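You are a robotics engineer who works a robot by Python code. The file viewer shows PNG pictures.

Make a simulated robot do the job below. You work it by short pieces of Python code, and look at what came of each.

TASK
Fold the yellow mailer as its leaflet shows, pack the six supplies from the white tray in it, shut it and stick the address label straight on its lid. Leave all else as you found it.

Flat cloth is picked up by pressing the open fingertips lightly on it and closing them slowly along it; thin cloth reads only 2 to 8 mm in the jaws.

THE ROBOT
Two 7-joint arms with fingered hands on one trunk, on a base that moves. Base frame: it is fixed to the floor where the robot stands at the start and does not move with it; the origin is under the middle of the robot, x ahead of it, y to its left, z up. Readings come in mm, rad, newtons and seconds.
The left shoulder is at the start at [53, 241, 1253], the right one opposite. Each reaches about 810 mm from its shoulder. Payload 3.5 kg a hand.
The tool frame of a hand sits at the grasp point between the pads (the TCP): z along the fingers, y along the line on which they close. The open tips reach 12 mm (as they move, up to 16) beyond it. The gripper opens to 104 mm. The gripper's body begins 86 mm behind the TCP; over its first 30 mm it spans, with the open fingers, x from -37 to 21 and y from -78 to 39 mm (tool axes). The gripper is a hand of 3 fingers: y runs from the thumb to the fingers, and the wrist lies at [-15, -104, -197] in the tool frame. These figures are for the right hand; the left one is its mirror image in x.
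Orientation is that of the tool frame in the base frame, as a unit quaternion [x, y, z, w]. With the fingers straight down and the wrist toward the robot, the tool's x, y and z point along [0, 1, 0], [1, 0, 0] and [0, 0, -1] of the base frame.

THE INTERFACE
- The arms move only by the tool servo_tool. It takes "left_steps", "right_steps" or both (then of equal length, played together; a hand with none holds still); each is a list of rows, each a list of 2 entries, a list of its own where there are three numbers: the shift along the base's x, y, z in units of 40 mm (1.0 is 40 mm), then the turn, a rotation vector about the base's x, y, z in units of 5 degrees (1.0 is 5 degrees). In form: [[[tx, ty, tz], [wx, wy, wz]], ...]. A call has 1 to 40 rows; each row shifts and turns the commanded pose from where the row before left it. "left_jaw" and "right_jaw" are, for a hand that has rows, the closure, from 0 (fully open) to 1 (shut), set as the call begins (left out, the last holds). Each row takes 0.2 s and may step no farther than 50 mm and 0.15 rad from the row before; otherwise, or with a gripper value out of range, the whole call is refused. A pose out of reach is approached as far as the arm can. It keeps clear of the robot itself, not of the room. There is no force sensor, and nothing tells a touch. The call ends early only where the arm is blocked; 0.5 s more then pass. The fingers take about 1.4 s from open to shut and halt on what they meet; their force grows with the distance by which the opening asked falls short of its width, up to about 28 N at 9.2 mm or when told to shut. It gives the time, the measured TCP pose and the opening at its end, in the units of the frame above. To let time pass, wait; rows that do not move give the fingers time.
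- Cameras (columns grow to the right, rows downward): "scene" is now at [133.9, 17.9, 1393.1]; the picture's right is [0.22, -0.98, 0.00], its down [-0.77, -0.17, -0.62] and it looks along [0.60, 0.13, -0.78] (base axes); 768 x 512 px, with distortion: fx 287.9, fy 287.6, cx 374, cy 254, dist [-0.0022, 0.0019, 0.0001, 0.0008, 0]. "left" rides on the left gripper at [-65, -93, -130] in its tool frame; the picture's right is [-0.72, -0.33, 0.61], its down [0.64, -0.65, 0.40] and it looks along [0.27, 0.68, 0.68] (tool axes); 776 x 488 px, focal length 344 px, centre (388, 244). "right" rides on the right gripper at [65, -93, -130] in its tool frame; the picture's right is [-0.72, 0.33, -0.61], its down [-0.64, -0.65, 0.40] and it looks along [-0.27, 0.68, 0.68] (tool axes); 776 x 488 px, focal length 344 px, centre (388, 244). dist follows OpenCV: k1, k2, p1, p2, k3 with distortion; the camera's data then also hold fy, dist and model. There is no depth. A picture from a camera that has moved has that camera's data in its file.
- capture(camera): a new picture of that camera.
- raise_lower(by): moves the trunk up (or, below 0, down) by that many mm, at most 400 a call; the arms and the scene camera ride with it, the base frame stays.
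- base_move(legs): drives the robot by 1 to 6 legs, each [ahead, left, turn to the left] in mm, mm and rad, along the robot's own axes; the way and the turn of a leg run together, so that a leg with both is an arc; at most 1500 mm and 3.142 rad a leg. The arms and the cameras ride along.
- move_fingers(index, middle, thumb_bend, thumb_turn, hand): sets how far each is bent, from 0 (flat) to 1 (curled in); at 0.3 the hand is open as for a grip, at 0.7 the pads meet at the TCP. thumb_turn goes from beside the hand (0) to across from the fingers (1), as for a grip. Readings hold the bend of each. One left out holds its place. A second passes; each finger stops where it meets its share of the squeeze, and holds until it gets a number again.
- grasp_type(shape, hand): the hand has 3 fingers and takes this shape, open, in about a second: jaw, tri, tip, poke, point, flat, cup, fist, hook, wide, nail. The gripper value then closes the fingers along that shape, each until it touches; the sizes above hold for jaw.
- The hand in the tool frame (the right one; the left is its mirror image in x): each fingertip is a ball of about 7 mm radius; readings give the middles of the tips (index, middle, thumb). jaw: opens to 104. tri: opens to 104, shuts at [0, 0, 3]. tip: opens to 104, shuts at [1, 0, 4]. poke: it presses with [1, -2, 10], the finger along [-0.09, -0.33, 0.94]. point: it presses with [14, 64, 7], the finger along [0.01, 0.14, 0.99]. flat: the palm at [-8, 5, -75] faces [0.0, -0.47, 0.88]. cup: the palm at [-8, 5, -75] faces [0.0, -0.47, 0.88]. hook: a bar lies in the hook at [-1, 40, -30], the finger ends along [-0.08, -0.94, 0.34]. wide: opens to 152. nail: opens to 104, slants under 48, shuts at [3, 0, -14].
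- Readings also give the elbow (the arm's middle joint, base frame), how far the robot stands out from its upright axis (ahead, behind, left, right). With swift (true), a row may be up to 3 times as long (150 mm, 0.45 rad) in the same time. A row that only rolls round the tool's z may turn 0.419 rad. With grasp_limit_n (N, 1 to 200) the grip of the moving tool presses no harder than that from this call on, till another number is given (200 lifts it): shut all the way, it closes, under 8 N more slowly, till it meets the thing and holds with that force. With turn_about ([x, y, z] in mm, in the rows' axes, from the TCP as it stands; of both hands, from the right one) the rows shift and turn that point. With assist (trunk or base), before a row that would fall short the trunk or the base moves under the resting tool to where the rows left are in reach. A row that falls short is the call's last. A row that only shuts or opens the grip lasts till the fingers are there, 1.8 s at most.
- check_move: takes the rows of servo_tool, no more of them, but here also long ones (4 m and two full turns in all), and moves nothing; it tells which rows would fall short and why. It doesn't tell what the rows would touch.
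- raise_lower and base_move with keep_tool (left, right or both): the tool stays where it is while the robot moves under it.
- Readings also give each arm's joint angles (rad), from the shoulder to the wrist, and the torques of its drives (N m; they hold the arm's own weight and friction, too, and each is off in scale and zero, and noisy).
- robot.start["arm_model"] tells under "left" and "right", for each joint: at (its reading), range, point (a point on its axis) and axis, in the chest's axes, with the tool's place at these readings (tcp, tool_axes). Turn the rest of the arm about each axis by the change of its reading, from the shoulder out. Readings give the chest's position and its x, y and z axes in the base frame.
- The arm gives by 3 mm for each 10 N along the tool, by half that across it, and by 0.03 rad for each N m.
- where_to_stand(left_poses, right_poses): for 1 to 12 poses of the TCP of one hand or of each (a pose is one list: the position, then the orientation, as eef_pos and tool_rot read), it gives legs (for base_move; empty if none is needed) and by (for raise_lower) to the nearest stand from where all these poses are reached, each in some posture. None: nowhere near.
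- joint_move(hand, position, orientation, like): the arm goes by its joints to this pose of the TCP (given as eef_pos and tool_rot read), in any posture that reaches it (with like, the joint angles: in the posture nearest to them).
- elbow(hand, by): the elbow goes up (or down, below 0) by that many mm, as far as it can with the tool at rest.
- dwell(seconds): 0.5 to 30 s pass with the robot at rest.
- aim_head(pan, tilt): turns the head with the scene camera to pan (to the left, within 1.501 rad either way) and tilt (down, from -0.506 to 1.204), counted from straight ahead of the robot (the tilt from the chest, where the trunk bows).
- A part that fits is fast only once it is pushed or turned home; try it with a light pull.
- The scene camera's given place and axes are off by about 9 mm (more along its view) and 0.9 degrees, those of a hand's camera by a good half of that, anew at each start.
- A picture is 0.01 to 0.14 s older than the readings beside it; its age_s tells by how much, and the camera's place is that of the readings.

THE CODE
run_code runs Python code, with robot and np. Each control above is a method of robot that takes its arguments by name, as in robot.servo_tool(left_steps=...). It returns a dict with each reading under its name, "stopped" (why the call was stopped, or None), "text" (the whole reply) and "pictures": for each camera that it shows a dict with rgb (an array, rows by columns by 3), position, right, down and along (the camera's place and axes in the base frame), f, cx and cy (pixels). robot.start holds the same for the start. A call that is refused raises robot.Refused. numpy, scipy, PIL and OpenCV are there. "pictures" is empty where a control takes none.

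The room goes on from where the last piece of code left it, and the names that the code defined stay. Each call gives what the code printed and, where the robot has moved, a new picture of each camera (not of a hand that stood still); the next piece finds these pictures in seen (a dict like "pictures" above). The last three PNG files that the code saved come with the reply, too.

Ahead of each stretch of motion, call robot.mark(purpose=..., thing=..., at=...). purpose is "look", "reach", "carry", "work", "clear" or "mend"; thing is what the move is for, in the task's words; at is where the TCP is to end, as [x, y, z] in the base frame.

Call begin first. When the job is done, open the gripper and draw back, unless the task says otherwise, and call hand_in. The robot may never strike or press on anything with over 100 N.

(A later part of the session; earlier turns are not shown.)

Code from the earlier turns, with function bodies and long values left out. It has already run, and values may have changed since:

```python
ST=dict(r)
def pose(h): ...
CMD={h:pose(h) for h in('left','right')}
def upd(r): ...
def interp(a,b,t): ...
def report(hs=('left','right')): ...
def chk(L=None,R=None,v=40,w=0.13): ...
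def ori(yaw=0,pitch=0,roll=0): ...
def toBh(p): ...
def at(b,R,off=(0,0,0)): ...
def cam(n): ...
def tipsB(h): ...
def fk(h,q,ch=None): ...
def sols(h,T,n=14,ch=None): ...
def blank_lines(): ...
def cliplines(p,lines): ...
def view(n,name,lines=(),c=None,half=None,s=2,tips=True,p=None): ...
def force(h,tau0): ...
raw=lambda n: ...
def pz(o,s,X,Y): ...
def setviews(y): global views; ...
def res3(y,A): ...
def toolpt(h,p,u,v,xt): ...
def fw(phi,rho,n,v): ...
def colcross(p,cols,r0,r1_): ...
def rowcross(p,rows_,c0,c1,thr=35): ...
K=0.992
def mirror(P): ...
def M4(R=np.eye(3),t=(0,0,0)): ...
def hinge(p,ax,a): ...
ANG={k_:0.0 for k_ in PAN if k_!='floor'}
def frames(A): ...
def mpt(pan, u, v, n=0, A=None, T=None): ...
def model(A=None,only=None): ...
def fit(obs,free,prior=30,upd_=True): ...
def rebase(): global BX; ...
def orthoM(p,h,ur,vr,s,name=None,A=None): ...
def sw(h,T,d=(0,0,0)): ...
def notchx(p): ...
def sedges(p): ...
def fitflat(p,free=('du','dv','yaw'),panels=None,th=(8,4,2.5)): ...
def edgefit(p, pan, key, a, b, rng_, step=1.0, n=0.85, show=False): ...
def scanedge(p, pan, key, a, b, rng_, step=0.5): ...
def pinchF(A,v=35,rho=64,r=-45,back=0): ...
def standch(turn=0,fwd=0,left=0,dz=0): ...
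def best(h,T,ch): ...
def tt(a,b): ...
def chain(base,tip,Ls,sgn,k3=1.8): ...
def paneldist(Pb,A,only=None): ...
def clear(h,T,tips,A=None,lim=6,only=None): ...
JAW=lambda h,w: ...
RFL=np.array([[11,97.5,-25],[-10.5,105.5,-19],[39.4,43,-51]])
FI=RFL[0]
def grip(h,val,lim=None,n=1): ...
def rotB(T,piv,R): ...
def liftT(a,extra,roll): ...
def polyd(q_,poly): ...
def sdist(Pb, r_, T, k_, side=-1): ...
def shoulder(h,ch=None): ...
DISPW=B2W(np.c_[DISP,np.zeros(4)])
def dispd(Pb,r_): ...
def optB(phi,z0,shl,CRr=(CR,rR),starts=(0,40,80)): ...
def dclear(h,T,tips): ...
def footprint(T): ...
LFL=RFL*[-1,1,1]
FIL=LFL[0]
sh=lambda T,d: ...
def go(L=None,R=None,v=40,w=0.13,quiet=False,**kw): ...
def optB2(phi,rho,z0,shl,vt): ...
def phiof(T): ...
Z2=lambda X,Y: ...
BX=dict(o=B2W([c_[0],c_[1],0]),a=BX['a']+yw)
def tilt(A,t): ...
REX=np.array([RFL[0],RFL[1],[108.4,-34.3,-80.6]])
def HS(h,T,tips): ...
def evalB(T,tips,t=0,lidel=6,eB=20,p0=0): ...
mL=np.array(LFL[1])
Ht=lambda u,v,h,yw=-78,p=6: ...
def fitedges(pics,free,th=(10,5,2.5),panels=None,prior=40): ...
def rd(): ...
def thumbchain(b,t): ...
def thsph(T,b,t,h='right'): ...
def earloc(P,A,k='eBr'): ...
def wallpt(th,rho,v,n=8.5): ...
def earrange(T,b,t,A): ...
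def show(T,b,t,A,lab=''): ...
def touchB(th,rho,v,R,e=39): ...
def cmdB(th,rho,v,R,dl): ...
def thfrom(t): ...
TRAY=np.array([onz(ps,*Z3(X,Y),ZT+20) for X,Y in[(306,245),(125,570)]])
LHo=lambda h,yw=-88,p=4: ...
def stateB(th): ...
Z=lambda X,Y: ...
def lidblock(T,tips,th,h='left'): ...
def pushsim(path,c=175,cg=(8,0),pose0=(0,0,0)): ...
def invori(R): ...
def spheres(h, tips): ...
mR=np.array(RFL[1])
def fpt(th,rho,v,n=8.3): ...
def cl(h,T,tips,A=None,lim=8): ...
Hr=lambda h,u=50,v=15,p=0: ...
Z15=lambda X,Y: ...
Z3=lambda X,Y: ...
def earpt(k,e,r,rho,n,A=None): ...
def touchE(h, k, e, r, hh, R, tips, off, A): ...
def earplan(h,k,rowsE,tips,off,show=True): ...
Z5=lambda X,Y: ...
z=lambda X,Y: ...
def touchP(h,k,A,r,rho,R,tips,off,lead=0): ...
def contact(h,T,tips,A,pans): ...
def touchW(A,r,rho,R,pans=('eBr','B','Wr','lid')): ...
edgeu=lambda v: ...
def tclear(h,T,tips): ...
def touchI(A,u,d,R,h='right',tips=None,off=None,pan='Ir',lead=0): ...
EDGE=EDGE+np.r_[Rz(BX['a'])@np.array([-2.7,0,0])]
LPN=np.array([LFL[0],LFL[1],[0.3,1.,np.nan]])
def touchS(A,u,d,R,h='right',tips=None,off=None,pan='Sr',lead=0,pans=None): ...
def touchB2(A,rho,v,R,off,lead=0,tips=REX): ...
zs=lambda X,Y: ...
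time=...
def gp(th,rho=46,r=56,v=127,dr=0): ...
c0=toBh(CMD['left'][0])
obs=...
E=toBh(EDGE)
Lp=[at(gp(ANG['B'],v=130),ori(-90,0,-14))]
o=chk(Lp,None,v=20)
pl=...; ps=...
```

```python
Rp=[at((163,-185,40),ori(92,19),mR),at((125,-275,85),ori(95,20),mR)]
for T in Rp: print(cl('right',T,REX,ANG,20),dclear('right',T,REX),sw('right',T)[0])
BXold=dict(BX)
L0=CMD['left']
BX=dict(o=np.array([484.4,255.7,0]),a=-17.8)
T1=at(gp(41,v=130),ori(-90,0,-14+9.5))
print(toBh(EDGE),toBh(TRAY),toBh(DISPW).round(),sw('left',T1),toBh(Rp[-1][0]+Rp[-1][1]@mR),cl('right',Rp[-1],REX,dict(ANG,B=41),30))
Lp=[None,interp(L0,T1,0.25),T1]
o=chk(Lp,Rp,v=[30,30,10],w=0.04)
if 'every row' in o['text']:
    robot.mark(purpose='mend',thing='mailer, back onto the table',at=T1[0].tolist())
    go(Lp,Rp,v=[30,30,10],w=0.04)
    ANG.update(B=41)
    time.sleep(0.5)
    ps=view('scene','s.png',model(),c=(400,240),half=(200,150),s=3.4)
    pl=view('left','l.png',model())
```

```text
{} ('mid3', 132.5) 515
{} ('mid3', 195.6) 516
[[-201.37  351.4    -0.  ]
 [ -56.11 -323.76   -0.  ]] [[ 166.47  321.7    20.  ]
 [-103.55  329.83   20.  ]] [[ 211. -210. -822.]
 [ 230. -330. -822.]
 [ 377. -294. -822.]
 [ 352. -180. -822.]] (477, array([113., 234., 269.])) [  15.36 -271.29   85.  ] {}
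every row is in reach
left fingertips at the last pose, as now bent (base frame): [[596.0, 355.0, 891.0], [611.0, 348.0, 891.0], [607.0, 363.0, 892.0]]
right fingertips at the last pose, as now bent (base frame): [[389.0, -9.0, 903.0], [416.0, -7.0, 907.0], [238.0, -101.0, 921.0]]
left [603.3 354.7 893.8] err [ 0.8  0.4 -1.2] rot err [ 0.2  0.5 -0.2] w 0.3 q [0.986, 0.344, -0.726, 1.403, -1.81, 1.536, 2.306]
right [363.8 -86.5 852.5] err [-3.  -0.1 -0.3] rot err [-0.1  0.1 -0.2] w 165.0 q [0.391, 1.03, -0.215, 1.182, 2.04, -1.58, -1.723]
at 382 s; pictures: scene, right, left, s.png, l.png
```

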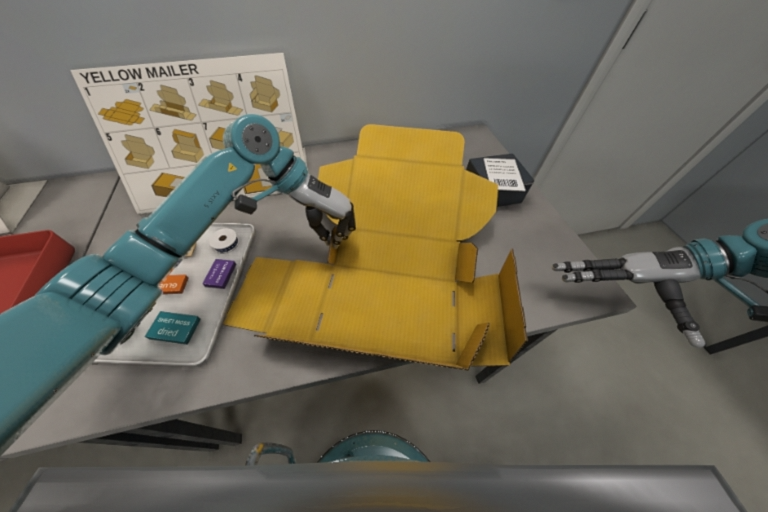

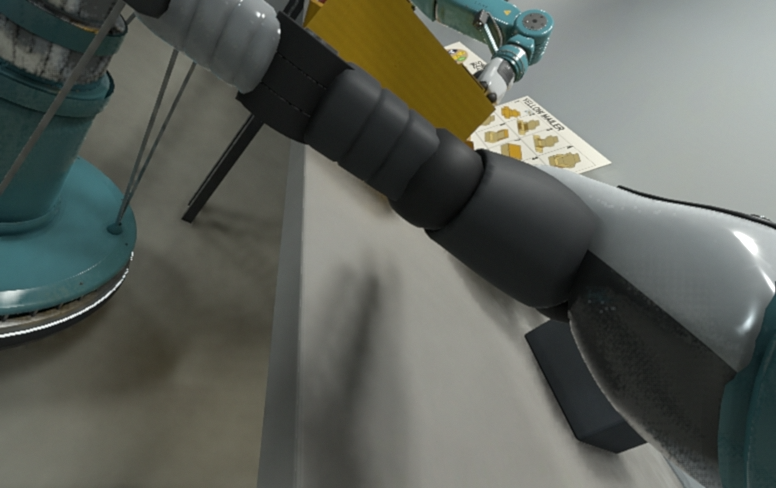

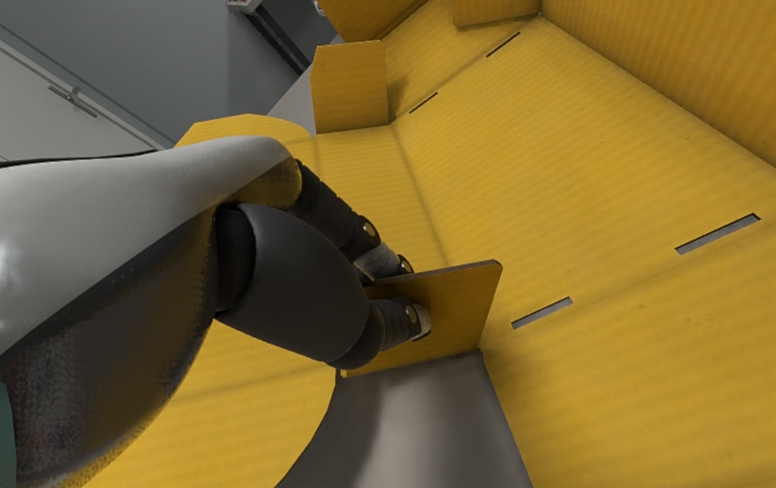

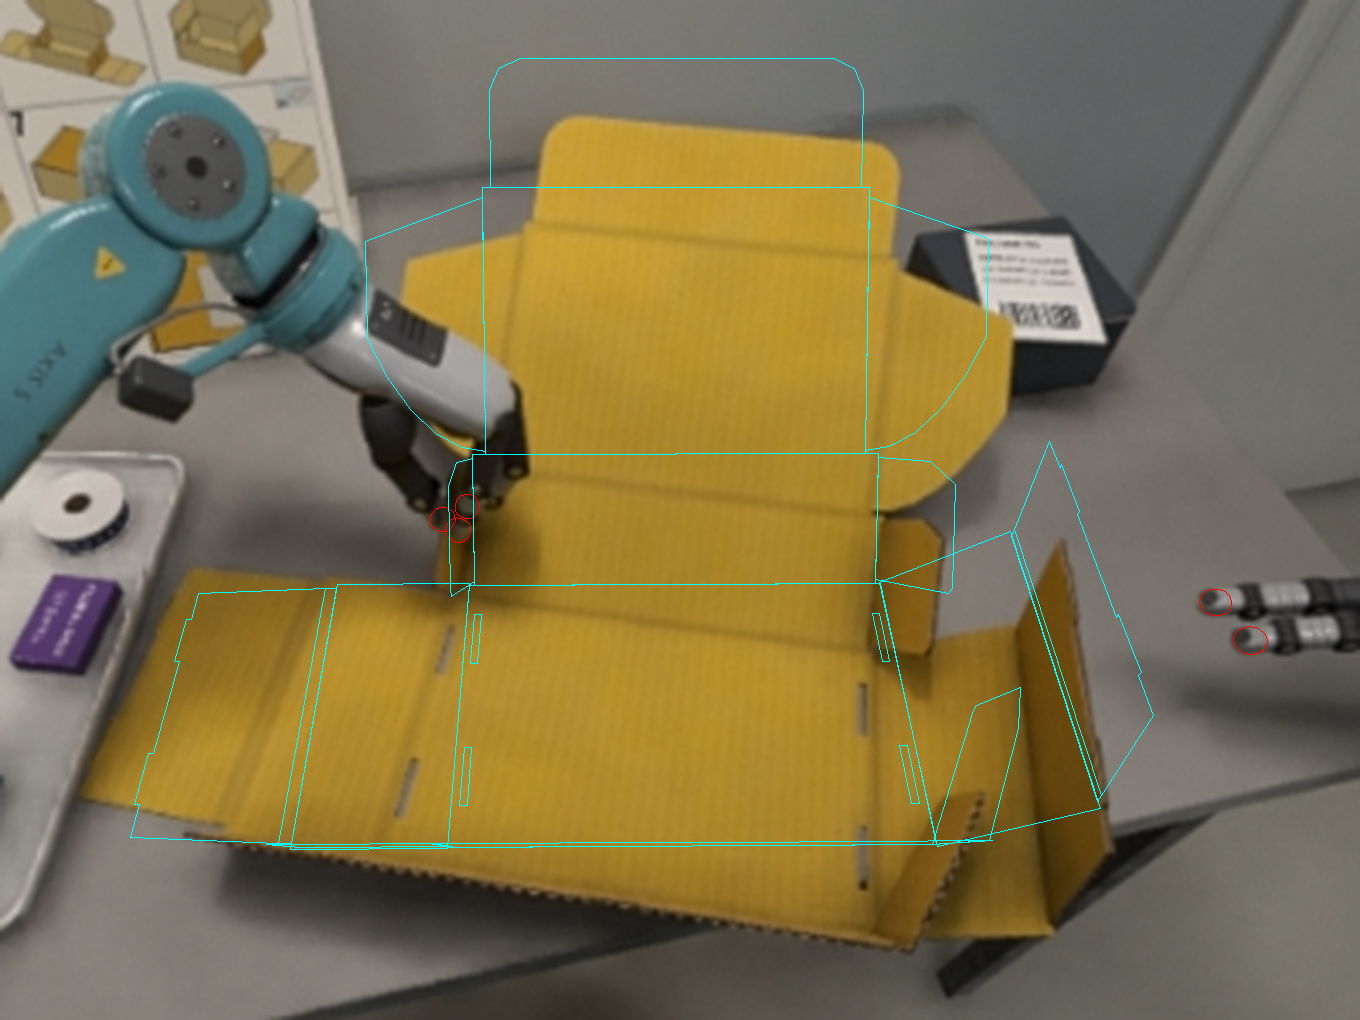

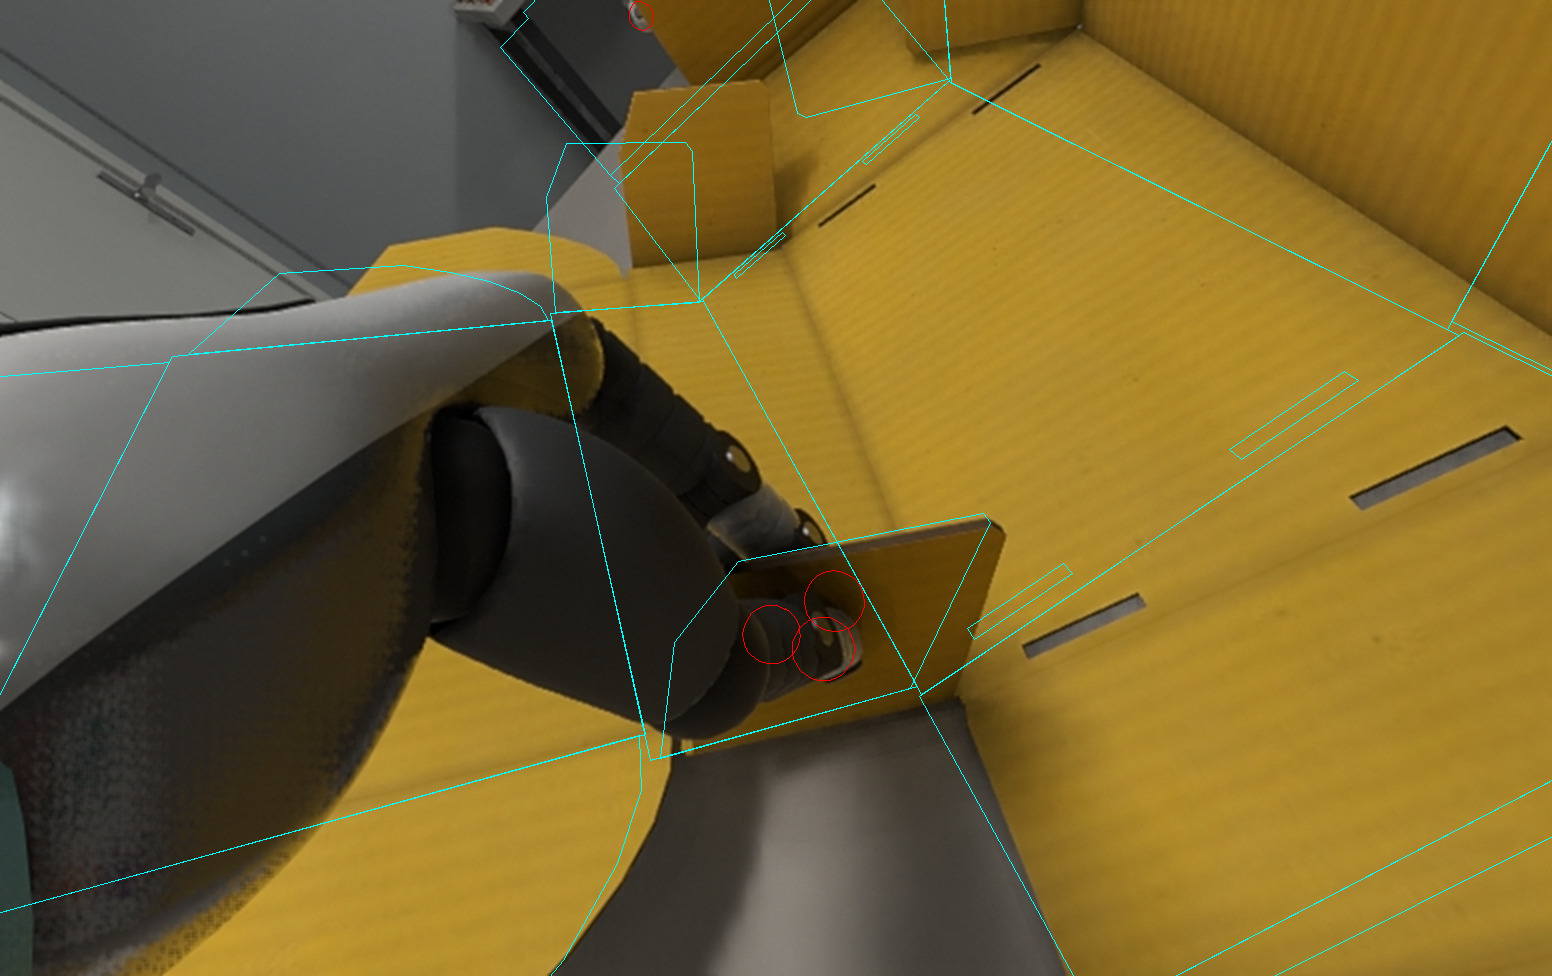

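```python
zs=lambda X,Y:pz((200,90),3.4,X,Y)
obs=[(pl,z(1508,426),('floor',-62,122)),(pl,z(1523,438),('floor',-62,126.3)),(pl,z(1362,511),('floor',-27.5,126.3)),(pl,z(1139,593),('floor',27.5,122)),(pl,z(1029,660),('floor',62,126.3)),(pl,z(1039,66),('floor',-62,-124)),(pl,z(974,113),('floor',-27.5,-124)),(pl,z(875,186),('floor',27.5,-124)),(pl,z(820,226),('floor',62,-124)),(pl,z(634,92),('eBr',149,-208)),(pl,z(767,84),('eBr',87.5,-204)),(pl,z(1005,532),('eBl',87.5,204)),(pl,z(916,57),('eFr',-87.5,-204)),
(ps,zs(897,259),('lid',332,-120)),(ps,zs(524,222),('lid',332,120)),(ps,zs(1014,326),('Wr',300,-193.5)),(ps,zs(1113,850),('Ir',-79,-302)),(ps,zs(1052,937),('Sr',-86,-215)),(ps,zs(912,952),('eFr',-165.5,-128)),(ps,zs(981,793),('eFr',-149,-208)),(ps,zs(80,797),('Il',-79,302))]
ANG.update(yaw=-8,du=-25,dv=15,B=33)
fit(obs,['du','dv','yaw','tp','tr','dh','Sr','str','F','eFr','eBr','eBl','B','lid'],prior=100)
def inear(h='left',k='eBl'):
    M=np.linalg.inv(frames(ANG)[k]); q=(M@np.r_[toBh(pose(h)[0]),1])[:3]; return (q-[84.3,127,0.85]).round(1)
print(inear(),tipsB('left'),toBh(pose('left')[0]))
```

```text
{'du': -29.2, 'dv': 25.2, 'yaw': -9.3, 'tp': 0.1, 'tr': -0.0, 'dh': 0.0, 'Sr': 38.0, 'str': 57.1, 'F': 71.8, 'eFr': 66.8, 'eBr': 76.8, 'eBl': 93.5, 'B': 32.8, 'lid': -2.8} res [0.5 0.2 0.7 0.7 0.3 1.  0.5 0.5 0.7 0.8 1.7 0.1 0.4 0.7 0.7 1.4 0.7 0.4 0.3 0.4 1.4]
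[46.3 55.2  1.4] [[ 76.1 129.1  68.4]
 [ 94.5 125.5  67.2]
 [ 83.1 138.4  69.5]] [ 82.94 130.61  72.1 ]
at 382 s; pictures: none, as the robot has not moved
```

```python
ANG.update(tp=0.,tr=0.,dh=0.); rebase(); E=toBh(EDGE); print(E,toBh(TRAY),toBh(CMD['left'][0]),invori(CMD['left'][1]))
Lp=[at(gp(th,46.3,55.2,v=vv_,dr=dr),ori(yw,0,ro)) for th,dr,vv_,yw,ro in[(34,6,126,-83,-4),(44,7,127,-86,3),(54,7,128,-89,11),(66,5,128.5,-90,20),(78,4,128.5,-90,28),(88,3,128.5,-90,33)]]
for T,th in zip(Lp,(34,44,54,66,78,88)): print(toBh(T[0]).round(),cl('left',T,JAW('left',2),dict(ANG,B=th,eBl=89),14),sw('left',T)[0])
o=chk(Lp,None,v=6,w=0.06)
if 'every row' in o['text']:
    robot.mark(purpose='work',thing='back wall of the mailer, by its left ear',at=Lp[-1][0].tolist())
    go(Lp,None,v=6,w=0.06)
    ANG.update(B=88,eBl=89)
    time.sleep(0.7)
    print(tipsB('left'),toBh(pose('left')[0]))
    ps=view('scene','s.png',model(),c=(400,240),half=(200,150),s=3.4)
    pl=view('left','l.png',model())
```

```text
{'o': array([464.28, 288.62,   0.  ]), 'a': -27.127481164945543}
[[-222.74  293.99    0.  ]
 [  30.02 -348.7     0.  ]] [[ 145.04  324.3    20.  ]
 [-122.72  288.56   20.  ]] [ 93.04 121.49  73.29] (np.float64(-80.7), np.float64(-0.0), np.float64(-4.5))
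[ 91. 126.  67.] {'eBl': ('th3', -1.8)} 479
[ 80. 127.  66.] {'eBl': ('th3', -0.7)} 450
[ 69. 128.  64.] {'eBl': ('mid3', -0.7)} 419
[ 55. 128.  61.] {'eBl': ('mid3', -1.0)} 381
[ 42. 128.  54.] {'eBl': ('mid3', -1.0)} 351
[ 33. 128.  47.] {'eBl': ('mid3', -0.9)} 335
every row is in reach
left fingertips at the last pose, as now bent (base frame): [[549.0, 388.0, 861.0], [562.0, 378.0, 871.0], [559.0, 396.0, 866.0]]
left [552.8 387.9 872.7] err [ 0.6 -0.   4. ] rot err [-0.3 -0.2 -0.1] w 0.3 q [0.515, 0.665, -0.686, 2.119, -2.171, 1.066, 2.098]
[[ 30.4 127.2  43.8]
 [ 43.8 124.3  55. ]
 [ 35.3 136.5  49. ]] [ 33.51 128.72  51.  ]
at 386 s; pictures: scene, left, s.png, l.png
```

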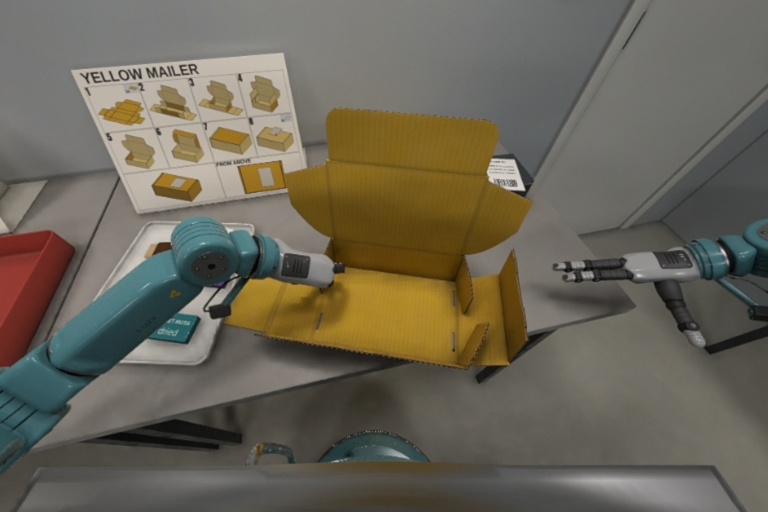

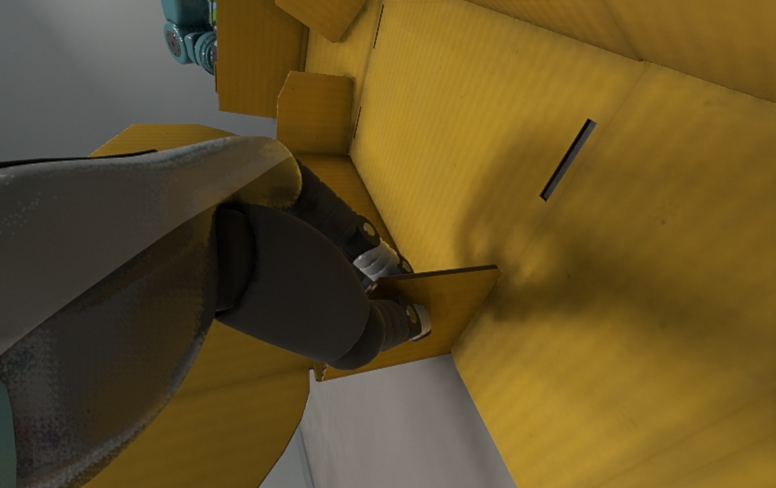

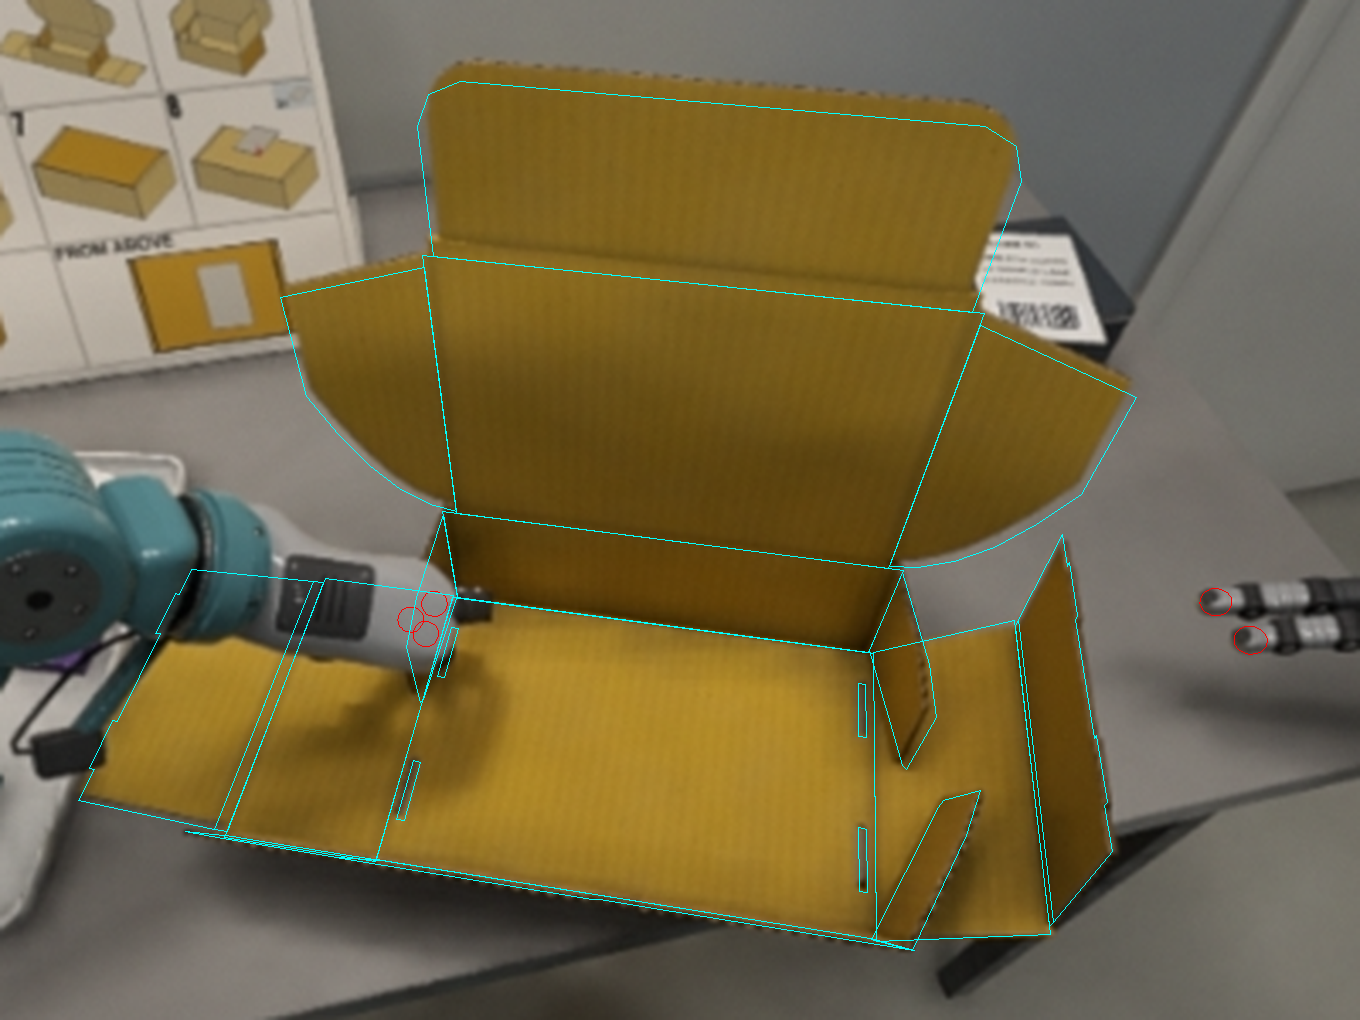

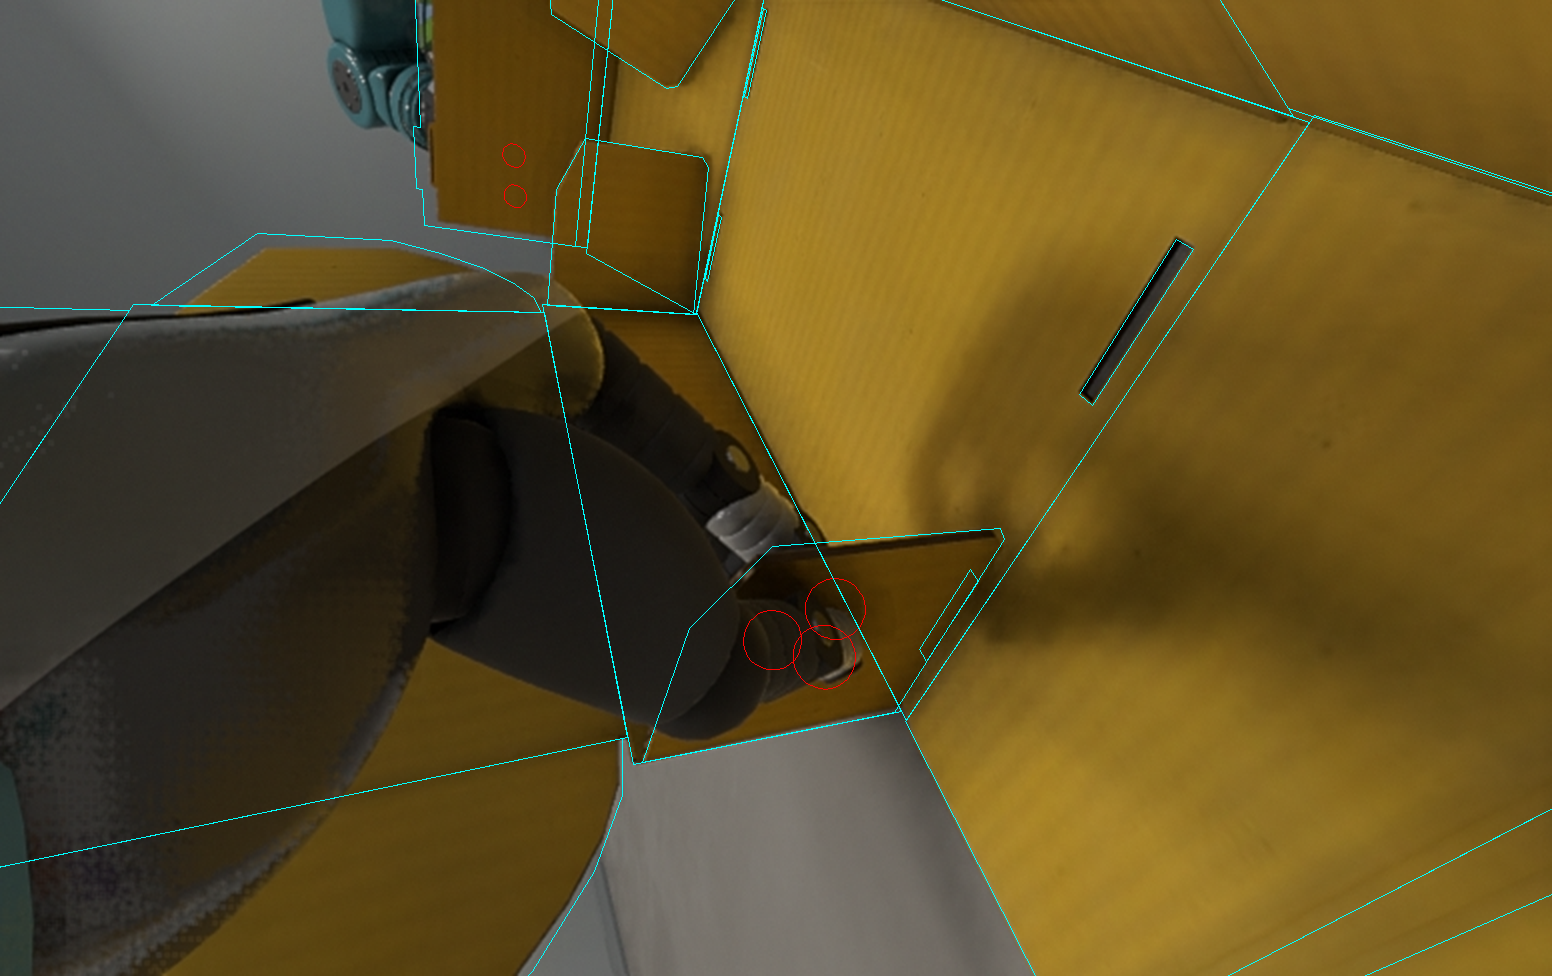

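```python
import inspect
print(REX,RFL,LFL,LPN,mR,mL,FI,FIL)
report()
ps=view('scene','s.png',model(),c=(400,240),half=(200,150),s=3.4)
pl=view('left','l.png',model(),s=1.5)
pr=view('right','r.png',model(),s=1.5)
```

```text
[[ 11.   97.5 -25. ]
 [-10.5 105.5 -19. ]
 [108.4 -34.3 -80.6]] [[ 11.   97.5 -25. ]
 [-10.5 105.5 -19. ]
 [ 39.4  43.  -51. ]] [[-11.   97.5 -25. ]
 [ 10.5 105.5 -19. ]
 [-39.4  43.  -51. ]] [[-11.   97.5 -25. ]
 [ 10.5 105.5 -19. ]
 [  0.3   1.    nan]] [-10.5 105.5 -19. ] [ 10.5 105.5 -19. ] [ 11.   97.5 -25. ] [-11.   97.5 -25. ]
left [552.8 387.9 872.7] err [ 0.6 -0.   4. ] rot err [-0.3 -0.2 -0.1] w 0.3 q [0.515, 0.665, -0.686, 2.119, -2.171, 1.066, 2.098]
right [363.4 -86.5 852.8] err [-3.4 -0.1  0. ] rot err [-0.1  0.1 -0.2] w 165.5 q [0.391, 1.03, -0.215, 1.18, 2.04, -1.581, -1.723]
at 386 s; pictures: s.png, l.png, r.png
```

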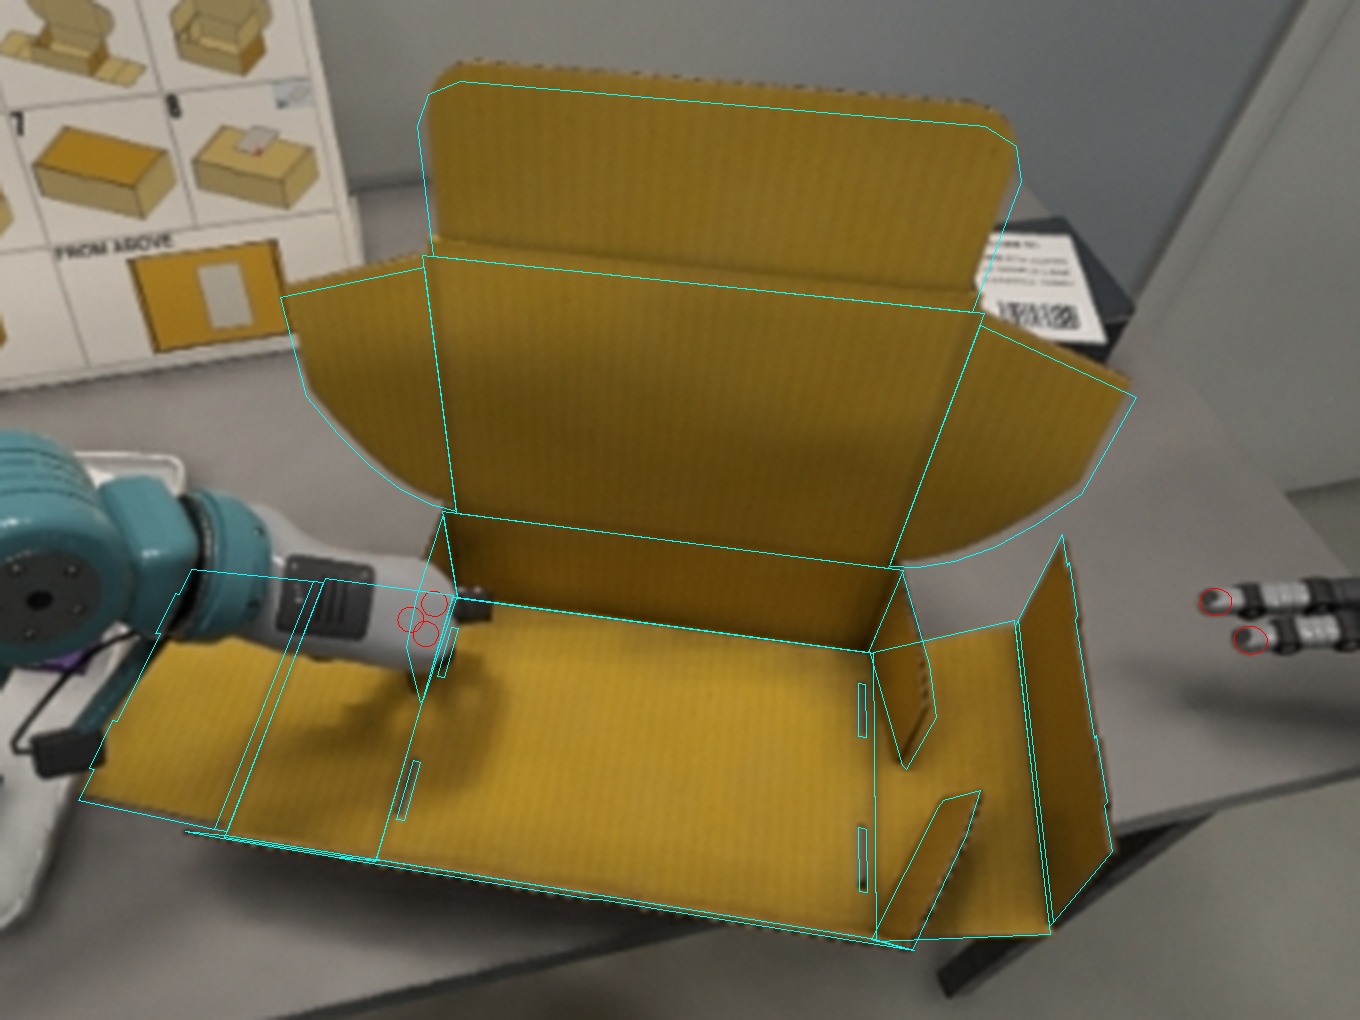

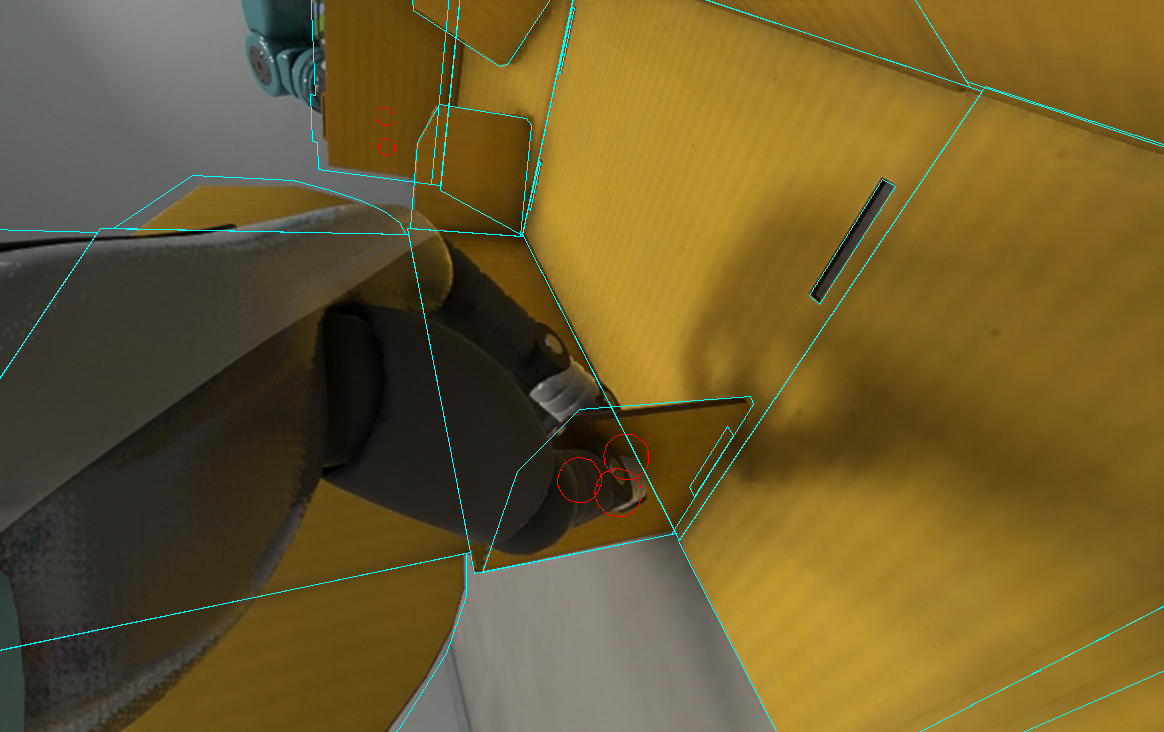

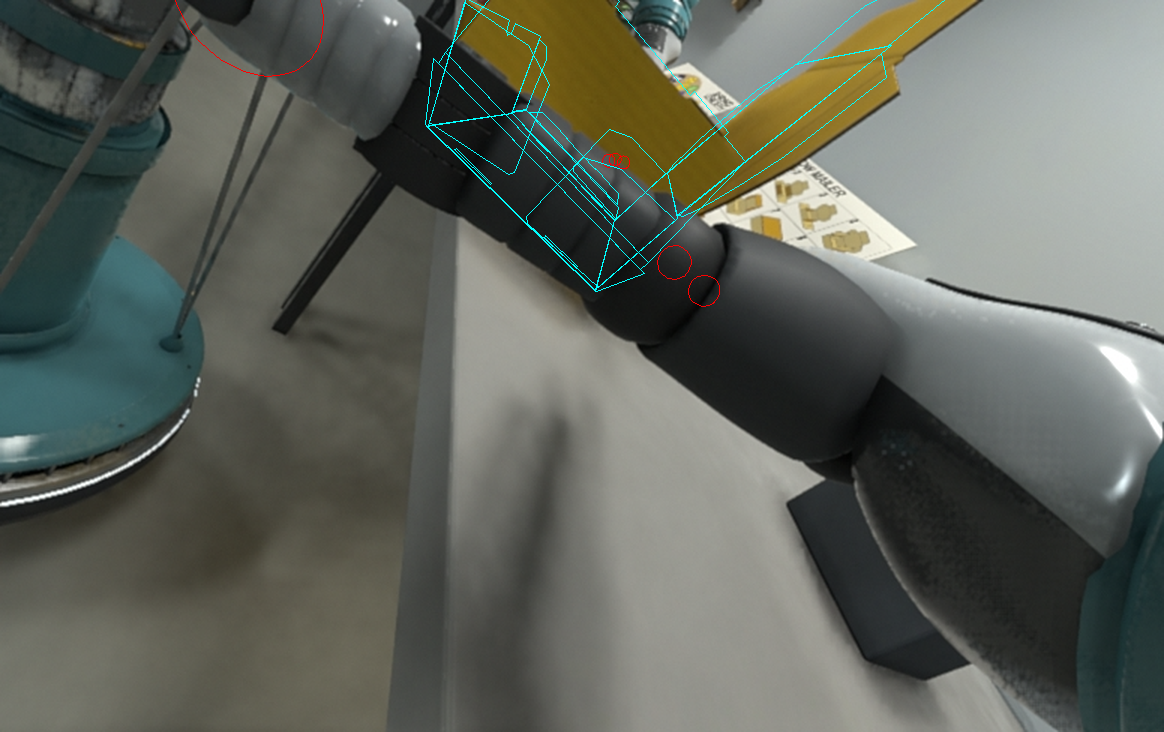

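```python
view('scene','s.png',[],c=(400,240),half=(200,150),s=3.4,tips=False)
view('left','l.png',model(only=['eBl','floor','B']),c=(420,300),half=(140,100),s=4.5,tips=False)
print(toBh(CMD['right'][0]),invori(CMD['right'][1]),ST['right_bend'],ST['left_bend'])
print(thumbchain(0.7,1),thumbchain(0.6,1),thumbchain(0.8,1))
N,C,r_=spheres('right',[RFL[0],RFL[1],(0.7,1,np.nan)])
for n,c,r in zip(N,C,r_): print(n,c.round(),r,end=' | ')
```

```text
[  84.25 -378.24   31.06] (np.float64(91.7), np.float64(20.0), np.float64(-0.0)) [0.0, 0.0, 0.11, 0.0] [0.7, 0.71, 0.68, 1.0]
[[   0.    -28.   -100.  ]
 [   0.    -28.42  -54.  ]
 [   0.    -19.93  -17.99]
 [   0.     -7.98    2.97]] [[   0.    -28.   -100.  ]
 [   0.    -32.27  -54.2 ]
 [   0.    -28.6   -17.38]
 [   0.    -20.83    5.16]] [[   0.    -28.   -100.  ]
 [  -0.58  -25.59  -54.06]
 [  -0.93   -9.92  -20.54]
 [  -1.17    8.97   -5.33]]
idx1 [ 11.  32. -81.] 10.0 | idx1 [ 11.  42. -76.] 9.875 | idx1 [ 11.  53. -71.] 9.75 | idx1 [ 11.  63. -66.] 9.625 | idx1 [ 11.  73. -61.] 9.5 | idx2 [ 11.  73. -61.] 9.0 | idx2 [ 11.  82. -51.] 8.5 | idx2 [ 11.  90. -41.] 8.0 | idx3 [ 11.  90. -41.] 8.0 | idx3 [ 11.  94. -33.] 7.65 | idx3 [ 11.  98. -25.] 7.3 | mid1 [-10.  37. -82.] 10.0 | mid1 [-10.  48. -76.] 9.875 | mid1 [-10.  58. -70.] 9.75 | mid1 [-10.  69. -64.] 9.625 | mid1 [-10.  80. -58.] 9.5 | mid2 [-10.  80. -58.] 9.0 | mid2 [-10.  89. -47.] 8.5 | mid2 [-10.  98. -36.] 8.0 | mid3 [-10.  98. -36.] 8.0 | mid3 [-10. 102. -27.] 7.65 | mid3 [-10. 106. -19.] 7.3 | th1 [   0.  -28. -100.] 18.0 | th1 [  0. -28. -85.] 16.333333333333336 | th1 [  0. -28. -69.] 14.666666666666668 | th1 [  0. -28. -54.] 13.0 | th2 [  0. -28. -54.] 11.0 | th2 [  0. -26. -42.] 10.666666666666668 | th2 [  0. -23. -30.] 10.333333333333332 | th2 [  0. -20.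 -18.] 10.0 | th3 [  0. -20. -18.] 9.0 | th3 [  0. -14.  -8.] 8.5 | th3 [ 0. -8.  3.] 8.0 | palm [-12.  22. -90.] 16.0 | palm [ -13.    7. -100.] 16.75 | palm [ -14.   -8. -110.] 17.5 | palm [ -15.  -23. -120.] 18.25 | palm [ -16.  -38. -130.] 19.0 | palm [  7.  22. -90.] 16.0 | palm [   6.    7. -100.] 16.75 | palm [   5.   -8. -110.] 17.5 | palm [   4.  -23. -120.] 18.25 | palm [   3.  -38. -130.] 19.0 | wrist [ -15.  -55. -152.] 33.0 | wrist [ -15.  -80. -174.] 39.0 | wrist [ -15. -104. -197.] 45.0 | cam [  10.  -60. -152.] 8.0 | cam [  27.  -72. -150.] 8.0 | cam [  45.  -83. -149.] 8.0 | cam [  62.  -95. -147.] 8.0 | cam [  66.  -93. -137.] 16.0 | cam [  70. -103. -155.] 16.0 |
at 386 s; pictures: s.png, l.png
```

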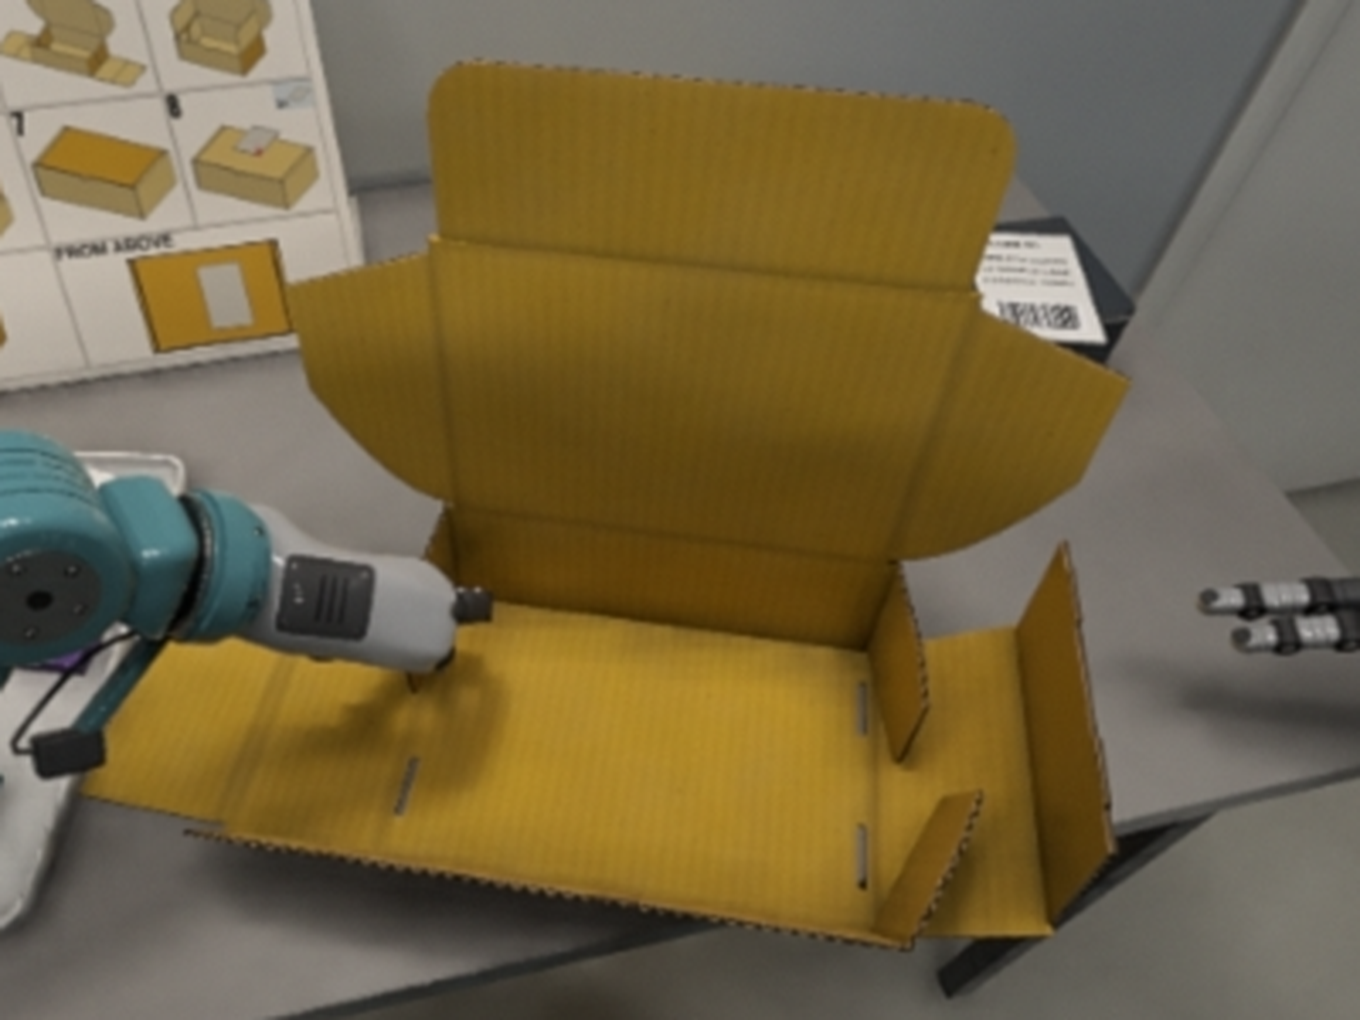

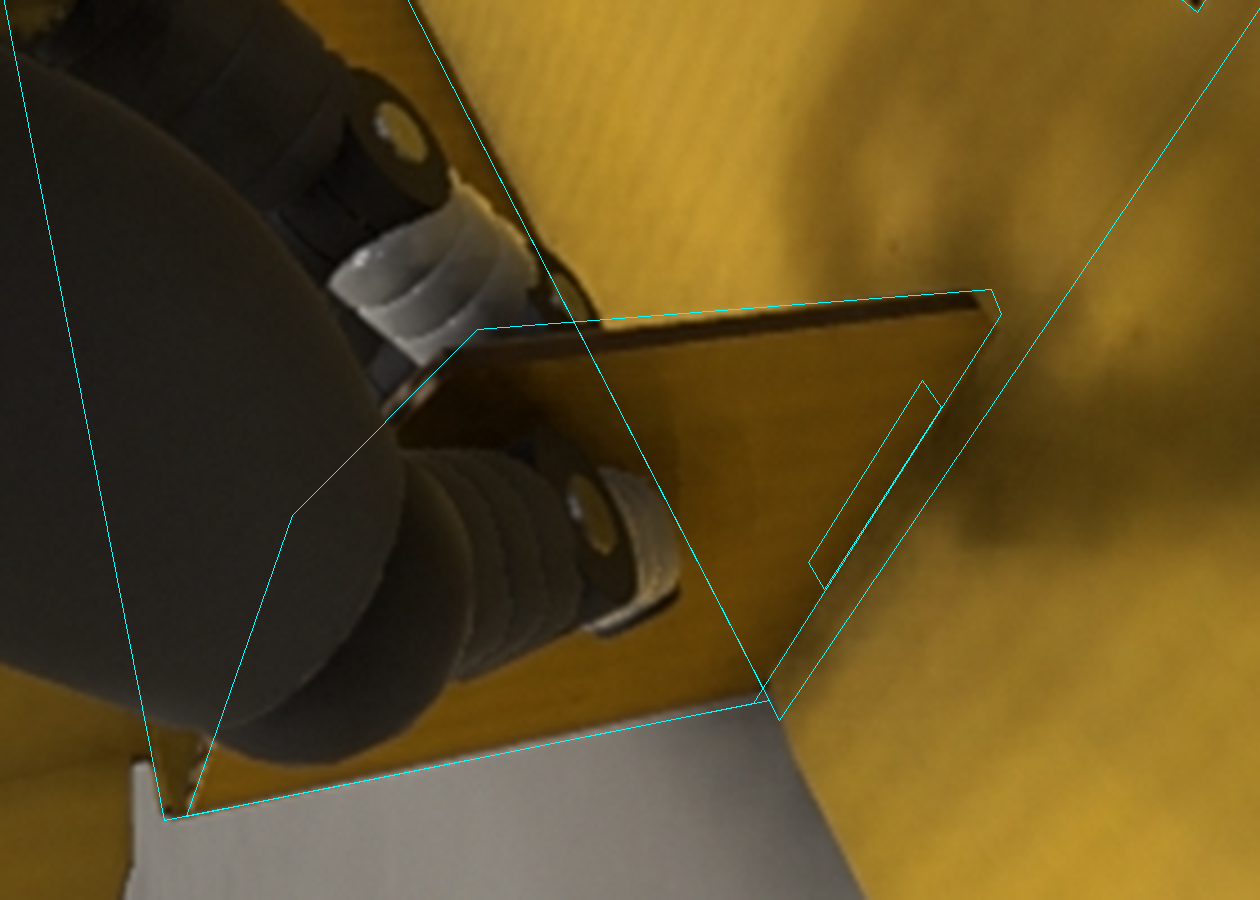

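```python
zs=lambda X,Y: pz((200,90),3.4,X,Y)
ps=cam('scene')
obs=[(ps,zs(430,237),('lid',332,120)),(ps,zs(982,294),('lid',332,-120)),(ps,zs(287,285),('Wl',300,193.5)),(ps,zs(1131,378),('Wr',300,-193.5)),
(ps,zs(901,561),('B',168,-128)),(ps,zs(444,503),('B',168,128)),(ps,zs(868,652),('floor',85,-131)),(ps,zs(929,708),('eBr',149,-208)),(ps,zs(900,762),('eBr',89,-207)),
(ps,zs(980,792),('eFr',-149,-208)),(ps,zs(912,948),('F',-168,-128)),(ps,zs(1052,934),('Sr',-86,-215)),(ps,zs(1114,850),('Ir',-79,-302)),(ps,zs(1064,541),('Ir',79,-302)),
(ps,zs(184,832),('eFl',-149,208)),(ps,zs(80,794),('Il',-79,302)),(ps,zs(863,682),('floor',62,-124)),(ps,zs(862,890),('floor',-62,-124)),(ps,zs(399,815),('floor',-62,124)),(ps,zs(415,758),('floor',-27.5,124))]
fit(obs,['du','dv','yaw','B','lid','eBr','eFr','F','Sr','str'],prior=100)
rebase(); E=toBh(EDGE)
RTH=[RFL[0],RFL[1],(0.7,1,np.nan)]
TH=np.array([0,-8,3.])
def thumbpose(S,d,pitch,u=0,yaw=90,lead=0,tips=RTH,off=TH):
    A=dict(ANG); A['Sr']=S; R=ori(yaw,pitch)
    for n in np.arange(25,0,-0.25):
        b=mpt('Sr',u/K,-(131+d/K),-n,A=A); c=contact('right',at(b,R,off),tips,A,('Sr',))
        if c[0]<0: break
    T=at(mpt('Sr',u/K,-(131+d/K),-(n-lead),A=A),R,off)
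    # how far the fingers fold the inner wall
    for st in np.arange(57,190,1.):
        A['str']=min(st,140); A['Ir']=st-A['str']; ci=contact('right',T,tips,A,('Ir','str'))
        if ci[0]>0 and np.all((np.linalg.inv(frames(A)['Ir'])@np.c_[HS('right',T,tips)[1][:22],np.ones(22)].T)[2]<0): break
    print(S,d,pitch,'thumb',b.round(),c[2],'| inner dir',S+st,'str',st,ci,'tbl',tclear('right',T,tips),'disp',dclear('right',T,tips),'sw',sw('right',T)[0])
    return T
for S,d,p in [(38,70,55),(38,70,45),(38,60,45),(50,70,50),(60,70,50),(60,65,45),(75,65,40),(90,65,35),(90,60,25),(90,50,15),(90,40,5),(90,30,0),(90,25,0)]: thumbpose(S,d,p)
```

```text
{'du': 2.3, 'dv': 0.8, 'yaw': -0.1, 'B': 85.7, 'lid': -3.3, 'eBr': 79.1, 'eFr': 66.2, 'F': 70.3, 'Sr': 33.6, 'str': 61.5} res [0.4 0.6 0.7 0.5 0.3 0.3 1.2 0.4 0.2 0.5 0.7 0.1 0.7 0.6 0.6 0.6 0.8 0.6 0.5 0.6]
{'o': array([466.69, 288.29,   0.  ]), 'a': -27.192717825791913}
38 70 55 thumb [   0. -190.   37.] th3 | inner dir 121.0 str 83.0 (5.4, 'Ir', 'idx3', array([ -11., -310.,   -8.])) tbl ('th3', 29.1) disp ('palm', 253.6) sw 450
38 70 45 thumb [   0. -190.   37.] th3 | inner dir 132.0 str 94.0 (4.2, 'str', 'th3', array([   0., -200.,    4.])) tbl ('th3', 29.1) disp ('palm', 252.5) sw 422
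38 60 45 thumb [   0. -183.   31.] th3 | inner dir 137.0 str 99.0 (6.9, 'Ir', 'idx3', array([ -11., -313.,   -6.])) tbl ('th3', 22.9) disp ('palm', 250.3) sw 424
50 70 50 thumb [   0. -182.   49.] th3 | inner dir 125.0 str 75.0 (4.2, 'Ir', 'idx3', array([ -11., -309.,   -7.])) tbl ('th3', 40.9) disp ('palm', 253.7) sw 426
60 70 50 thumb [   0. -173.   57.] th3 | inner dir 124.0 str 64.0 (3.5, 'Ir', 'idx3', array([ -11., -307.,   -8.])) tbl ('th3', 49.1) disp ('palm', 254.0) sw 418
60 65 45 thumb [   0. -170.   53.] th3 | inner dir 132.0 str 72.0 (2.0, 'Ir', 'idx3', array([ -11., -306.,   -7.])) tbl ('th3', 44.8) disp ('palm', 252.8) sw 406
75 65 40 thumb [   0. -155.   61.] th3 | inner dir 136.0 str 61.0 (1.7, 'Ir', 'idx3', array([ -11., -304.,   -8.])) tbl ('th3', 53.4) disp ('wrist', 252.2) sw 385
90 65 35 thumb [   0. -139.   66.] th3 | inner dir 147.0 str 57.0 (9.7, 'Ir', 'mid3', array([  10., -309.,  -14.])) tbl ('th3', 57.9) disp ('wrist', 249.6) sw 367
90 60 25 thumb [   0. -139.   61.] th3 | inner dir 154.0 str 64.0 (1.0, 'Ir', 'idx3', array([ -11., -301.,   -8.])) tbl ('th3', 52.9) disp ('wrist', 250.6) sw 349
90 50 15 thumb [   0. -139.   51.] th3 | inner dir 172.0 str 82.0 (0.9, 'Ir', 'idx3', array([ -11., -301.,   -8.])) tbl ('th3', 42.9) disp ('wrist', 250.0) sw 338
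90 40 5 thumb [   0. -139.   41.] th3 | inner dir 187.0 str 97.0 (1.1, 'Ir', 'idx3', array([ -11., -307.,   -4.])) tbl ('th3', 32.9) disp ('wrist', 249.4) sw 331
90 30 0 thumb [   0. -139.   31.] th3 | inner dir 198.0 str 108.0 (6.0, 'Ir', 'idx3', array([ -11., -307.,  -11.])) tbl ('th3', 22.9) disp ('wrist', 247.3) sw 333
90 25 0 thumb [   0. -139.   26.] th3 | inner dir 200.0 str 110.0 (5.6, 'Ir', 'idx3', array([ -11., -308.,  -10.])) tbl ('th3', 17.9) disp ('wrist', 245.4) sw 335
at 386 s; pictures: none, as the robot has not moved
```

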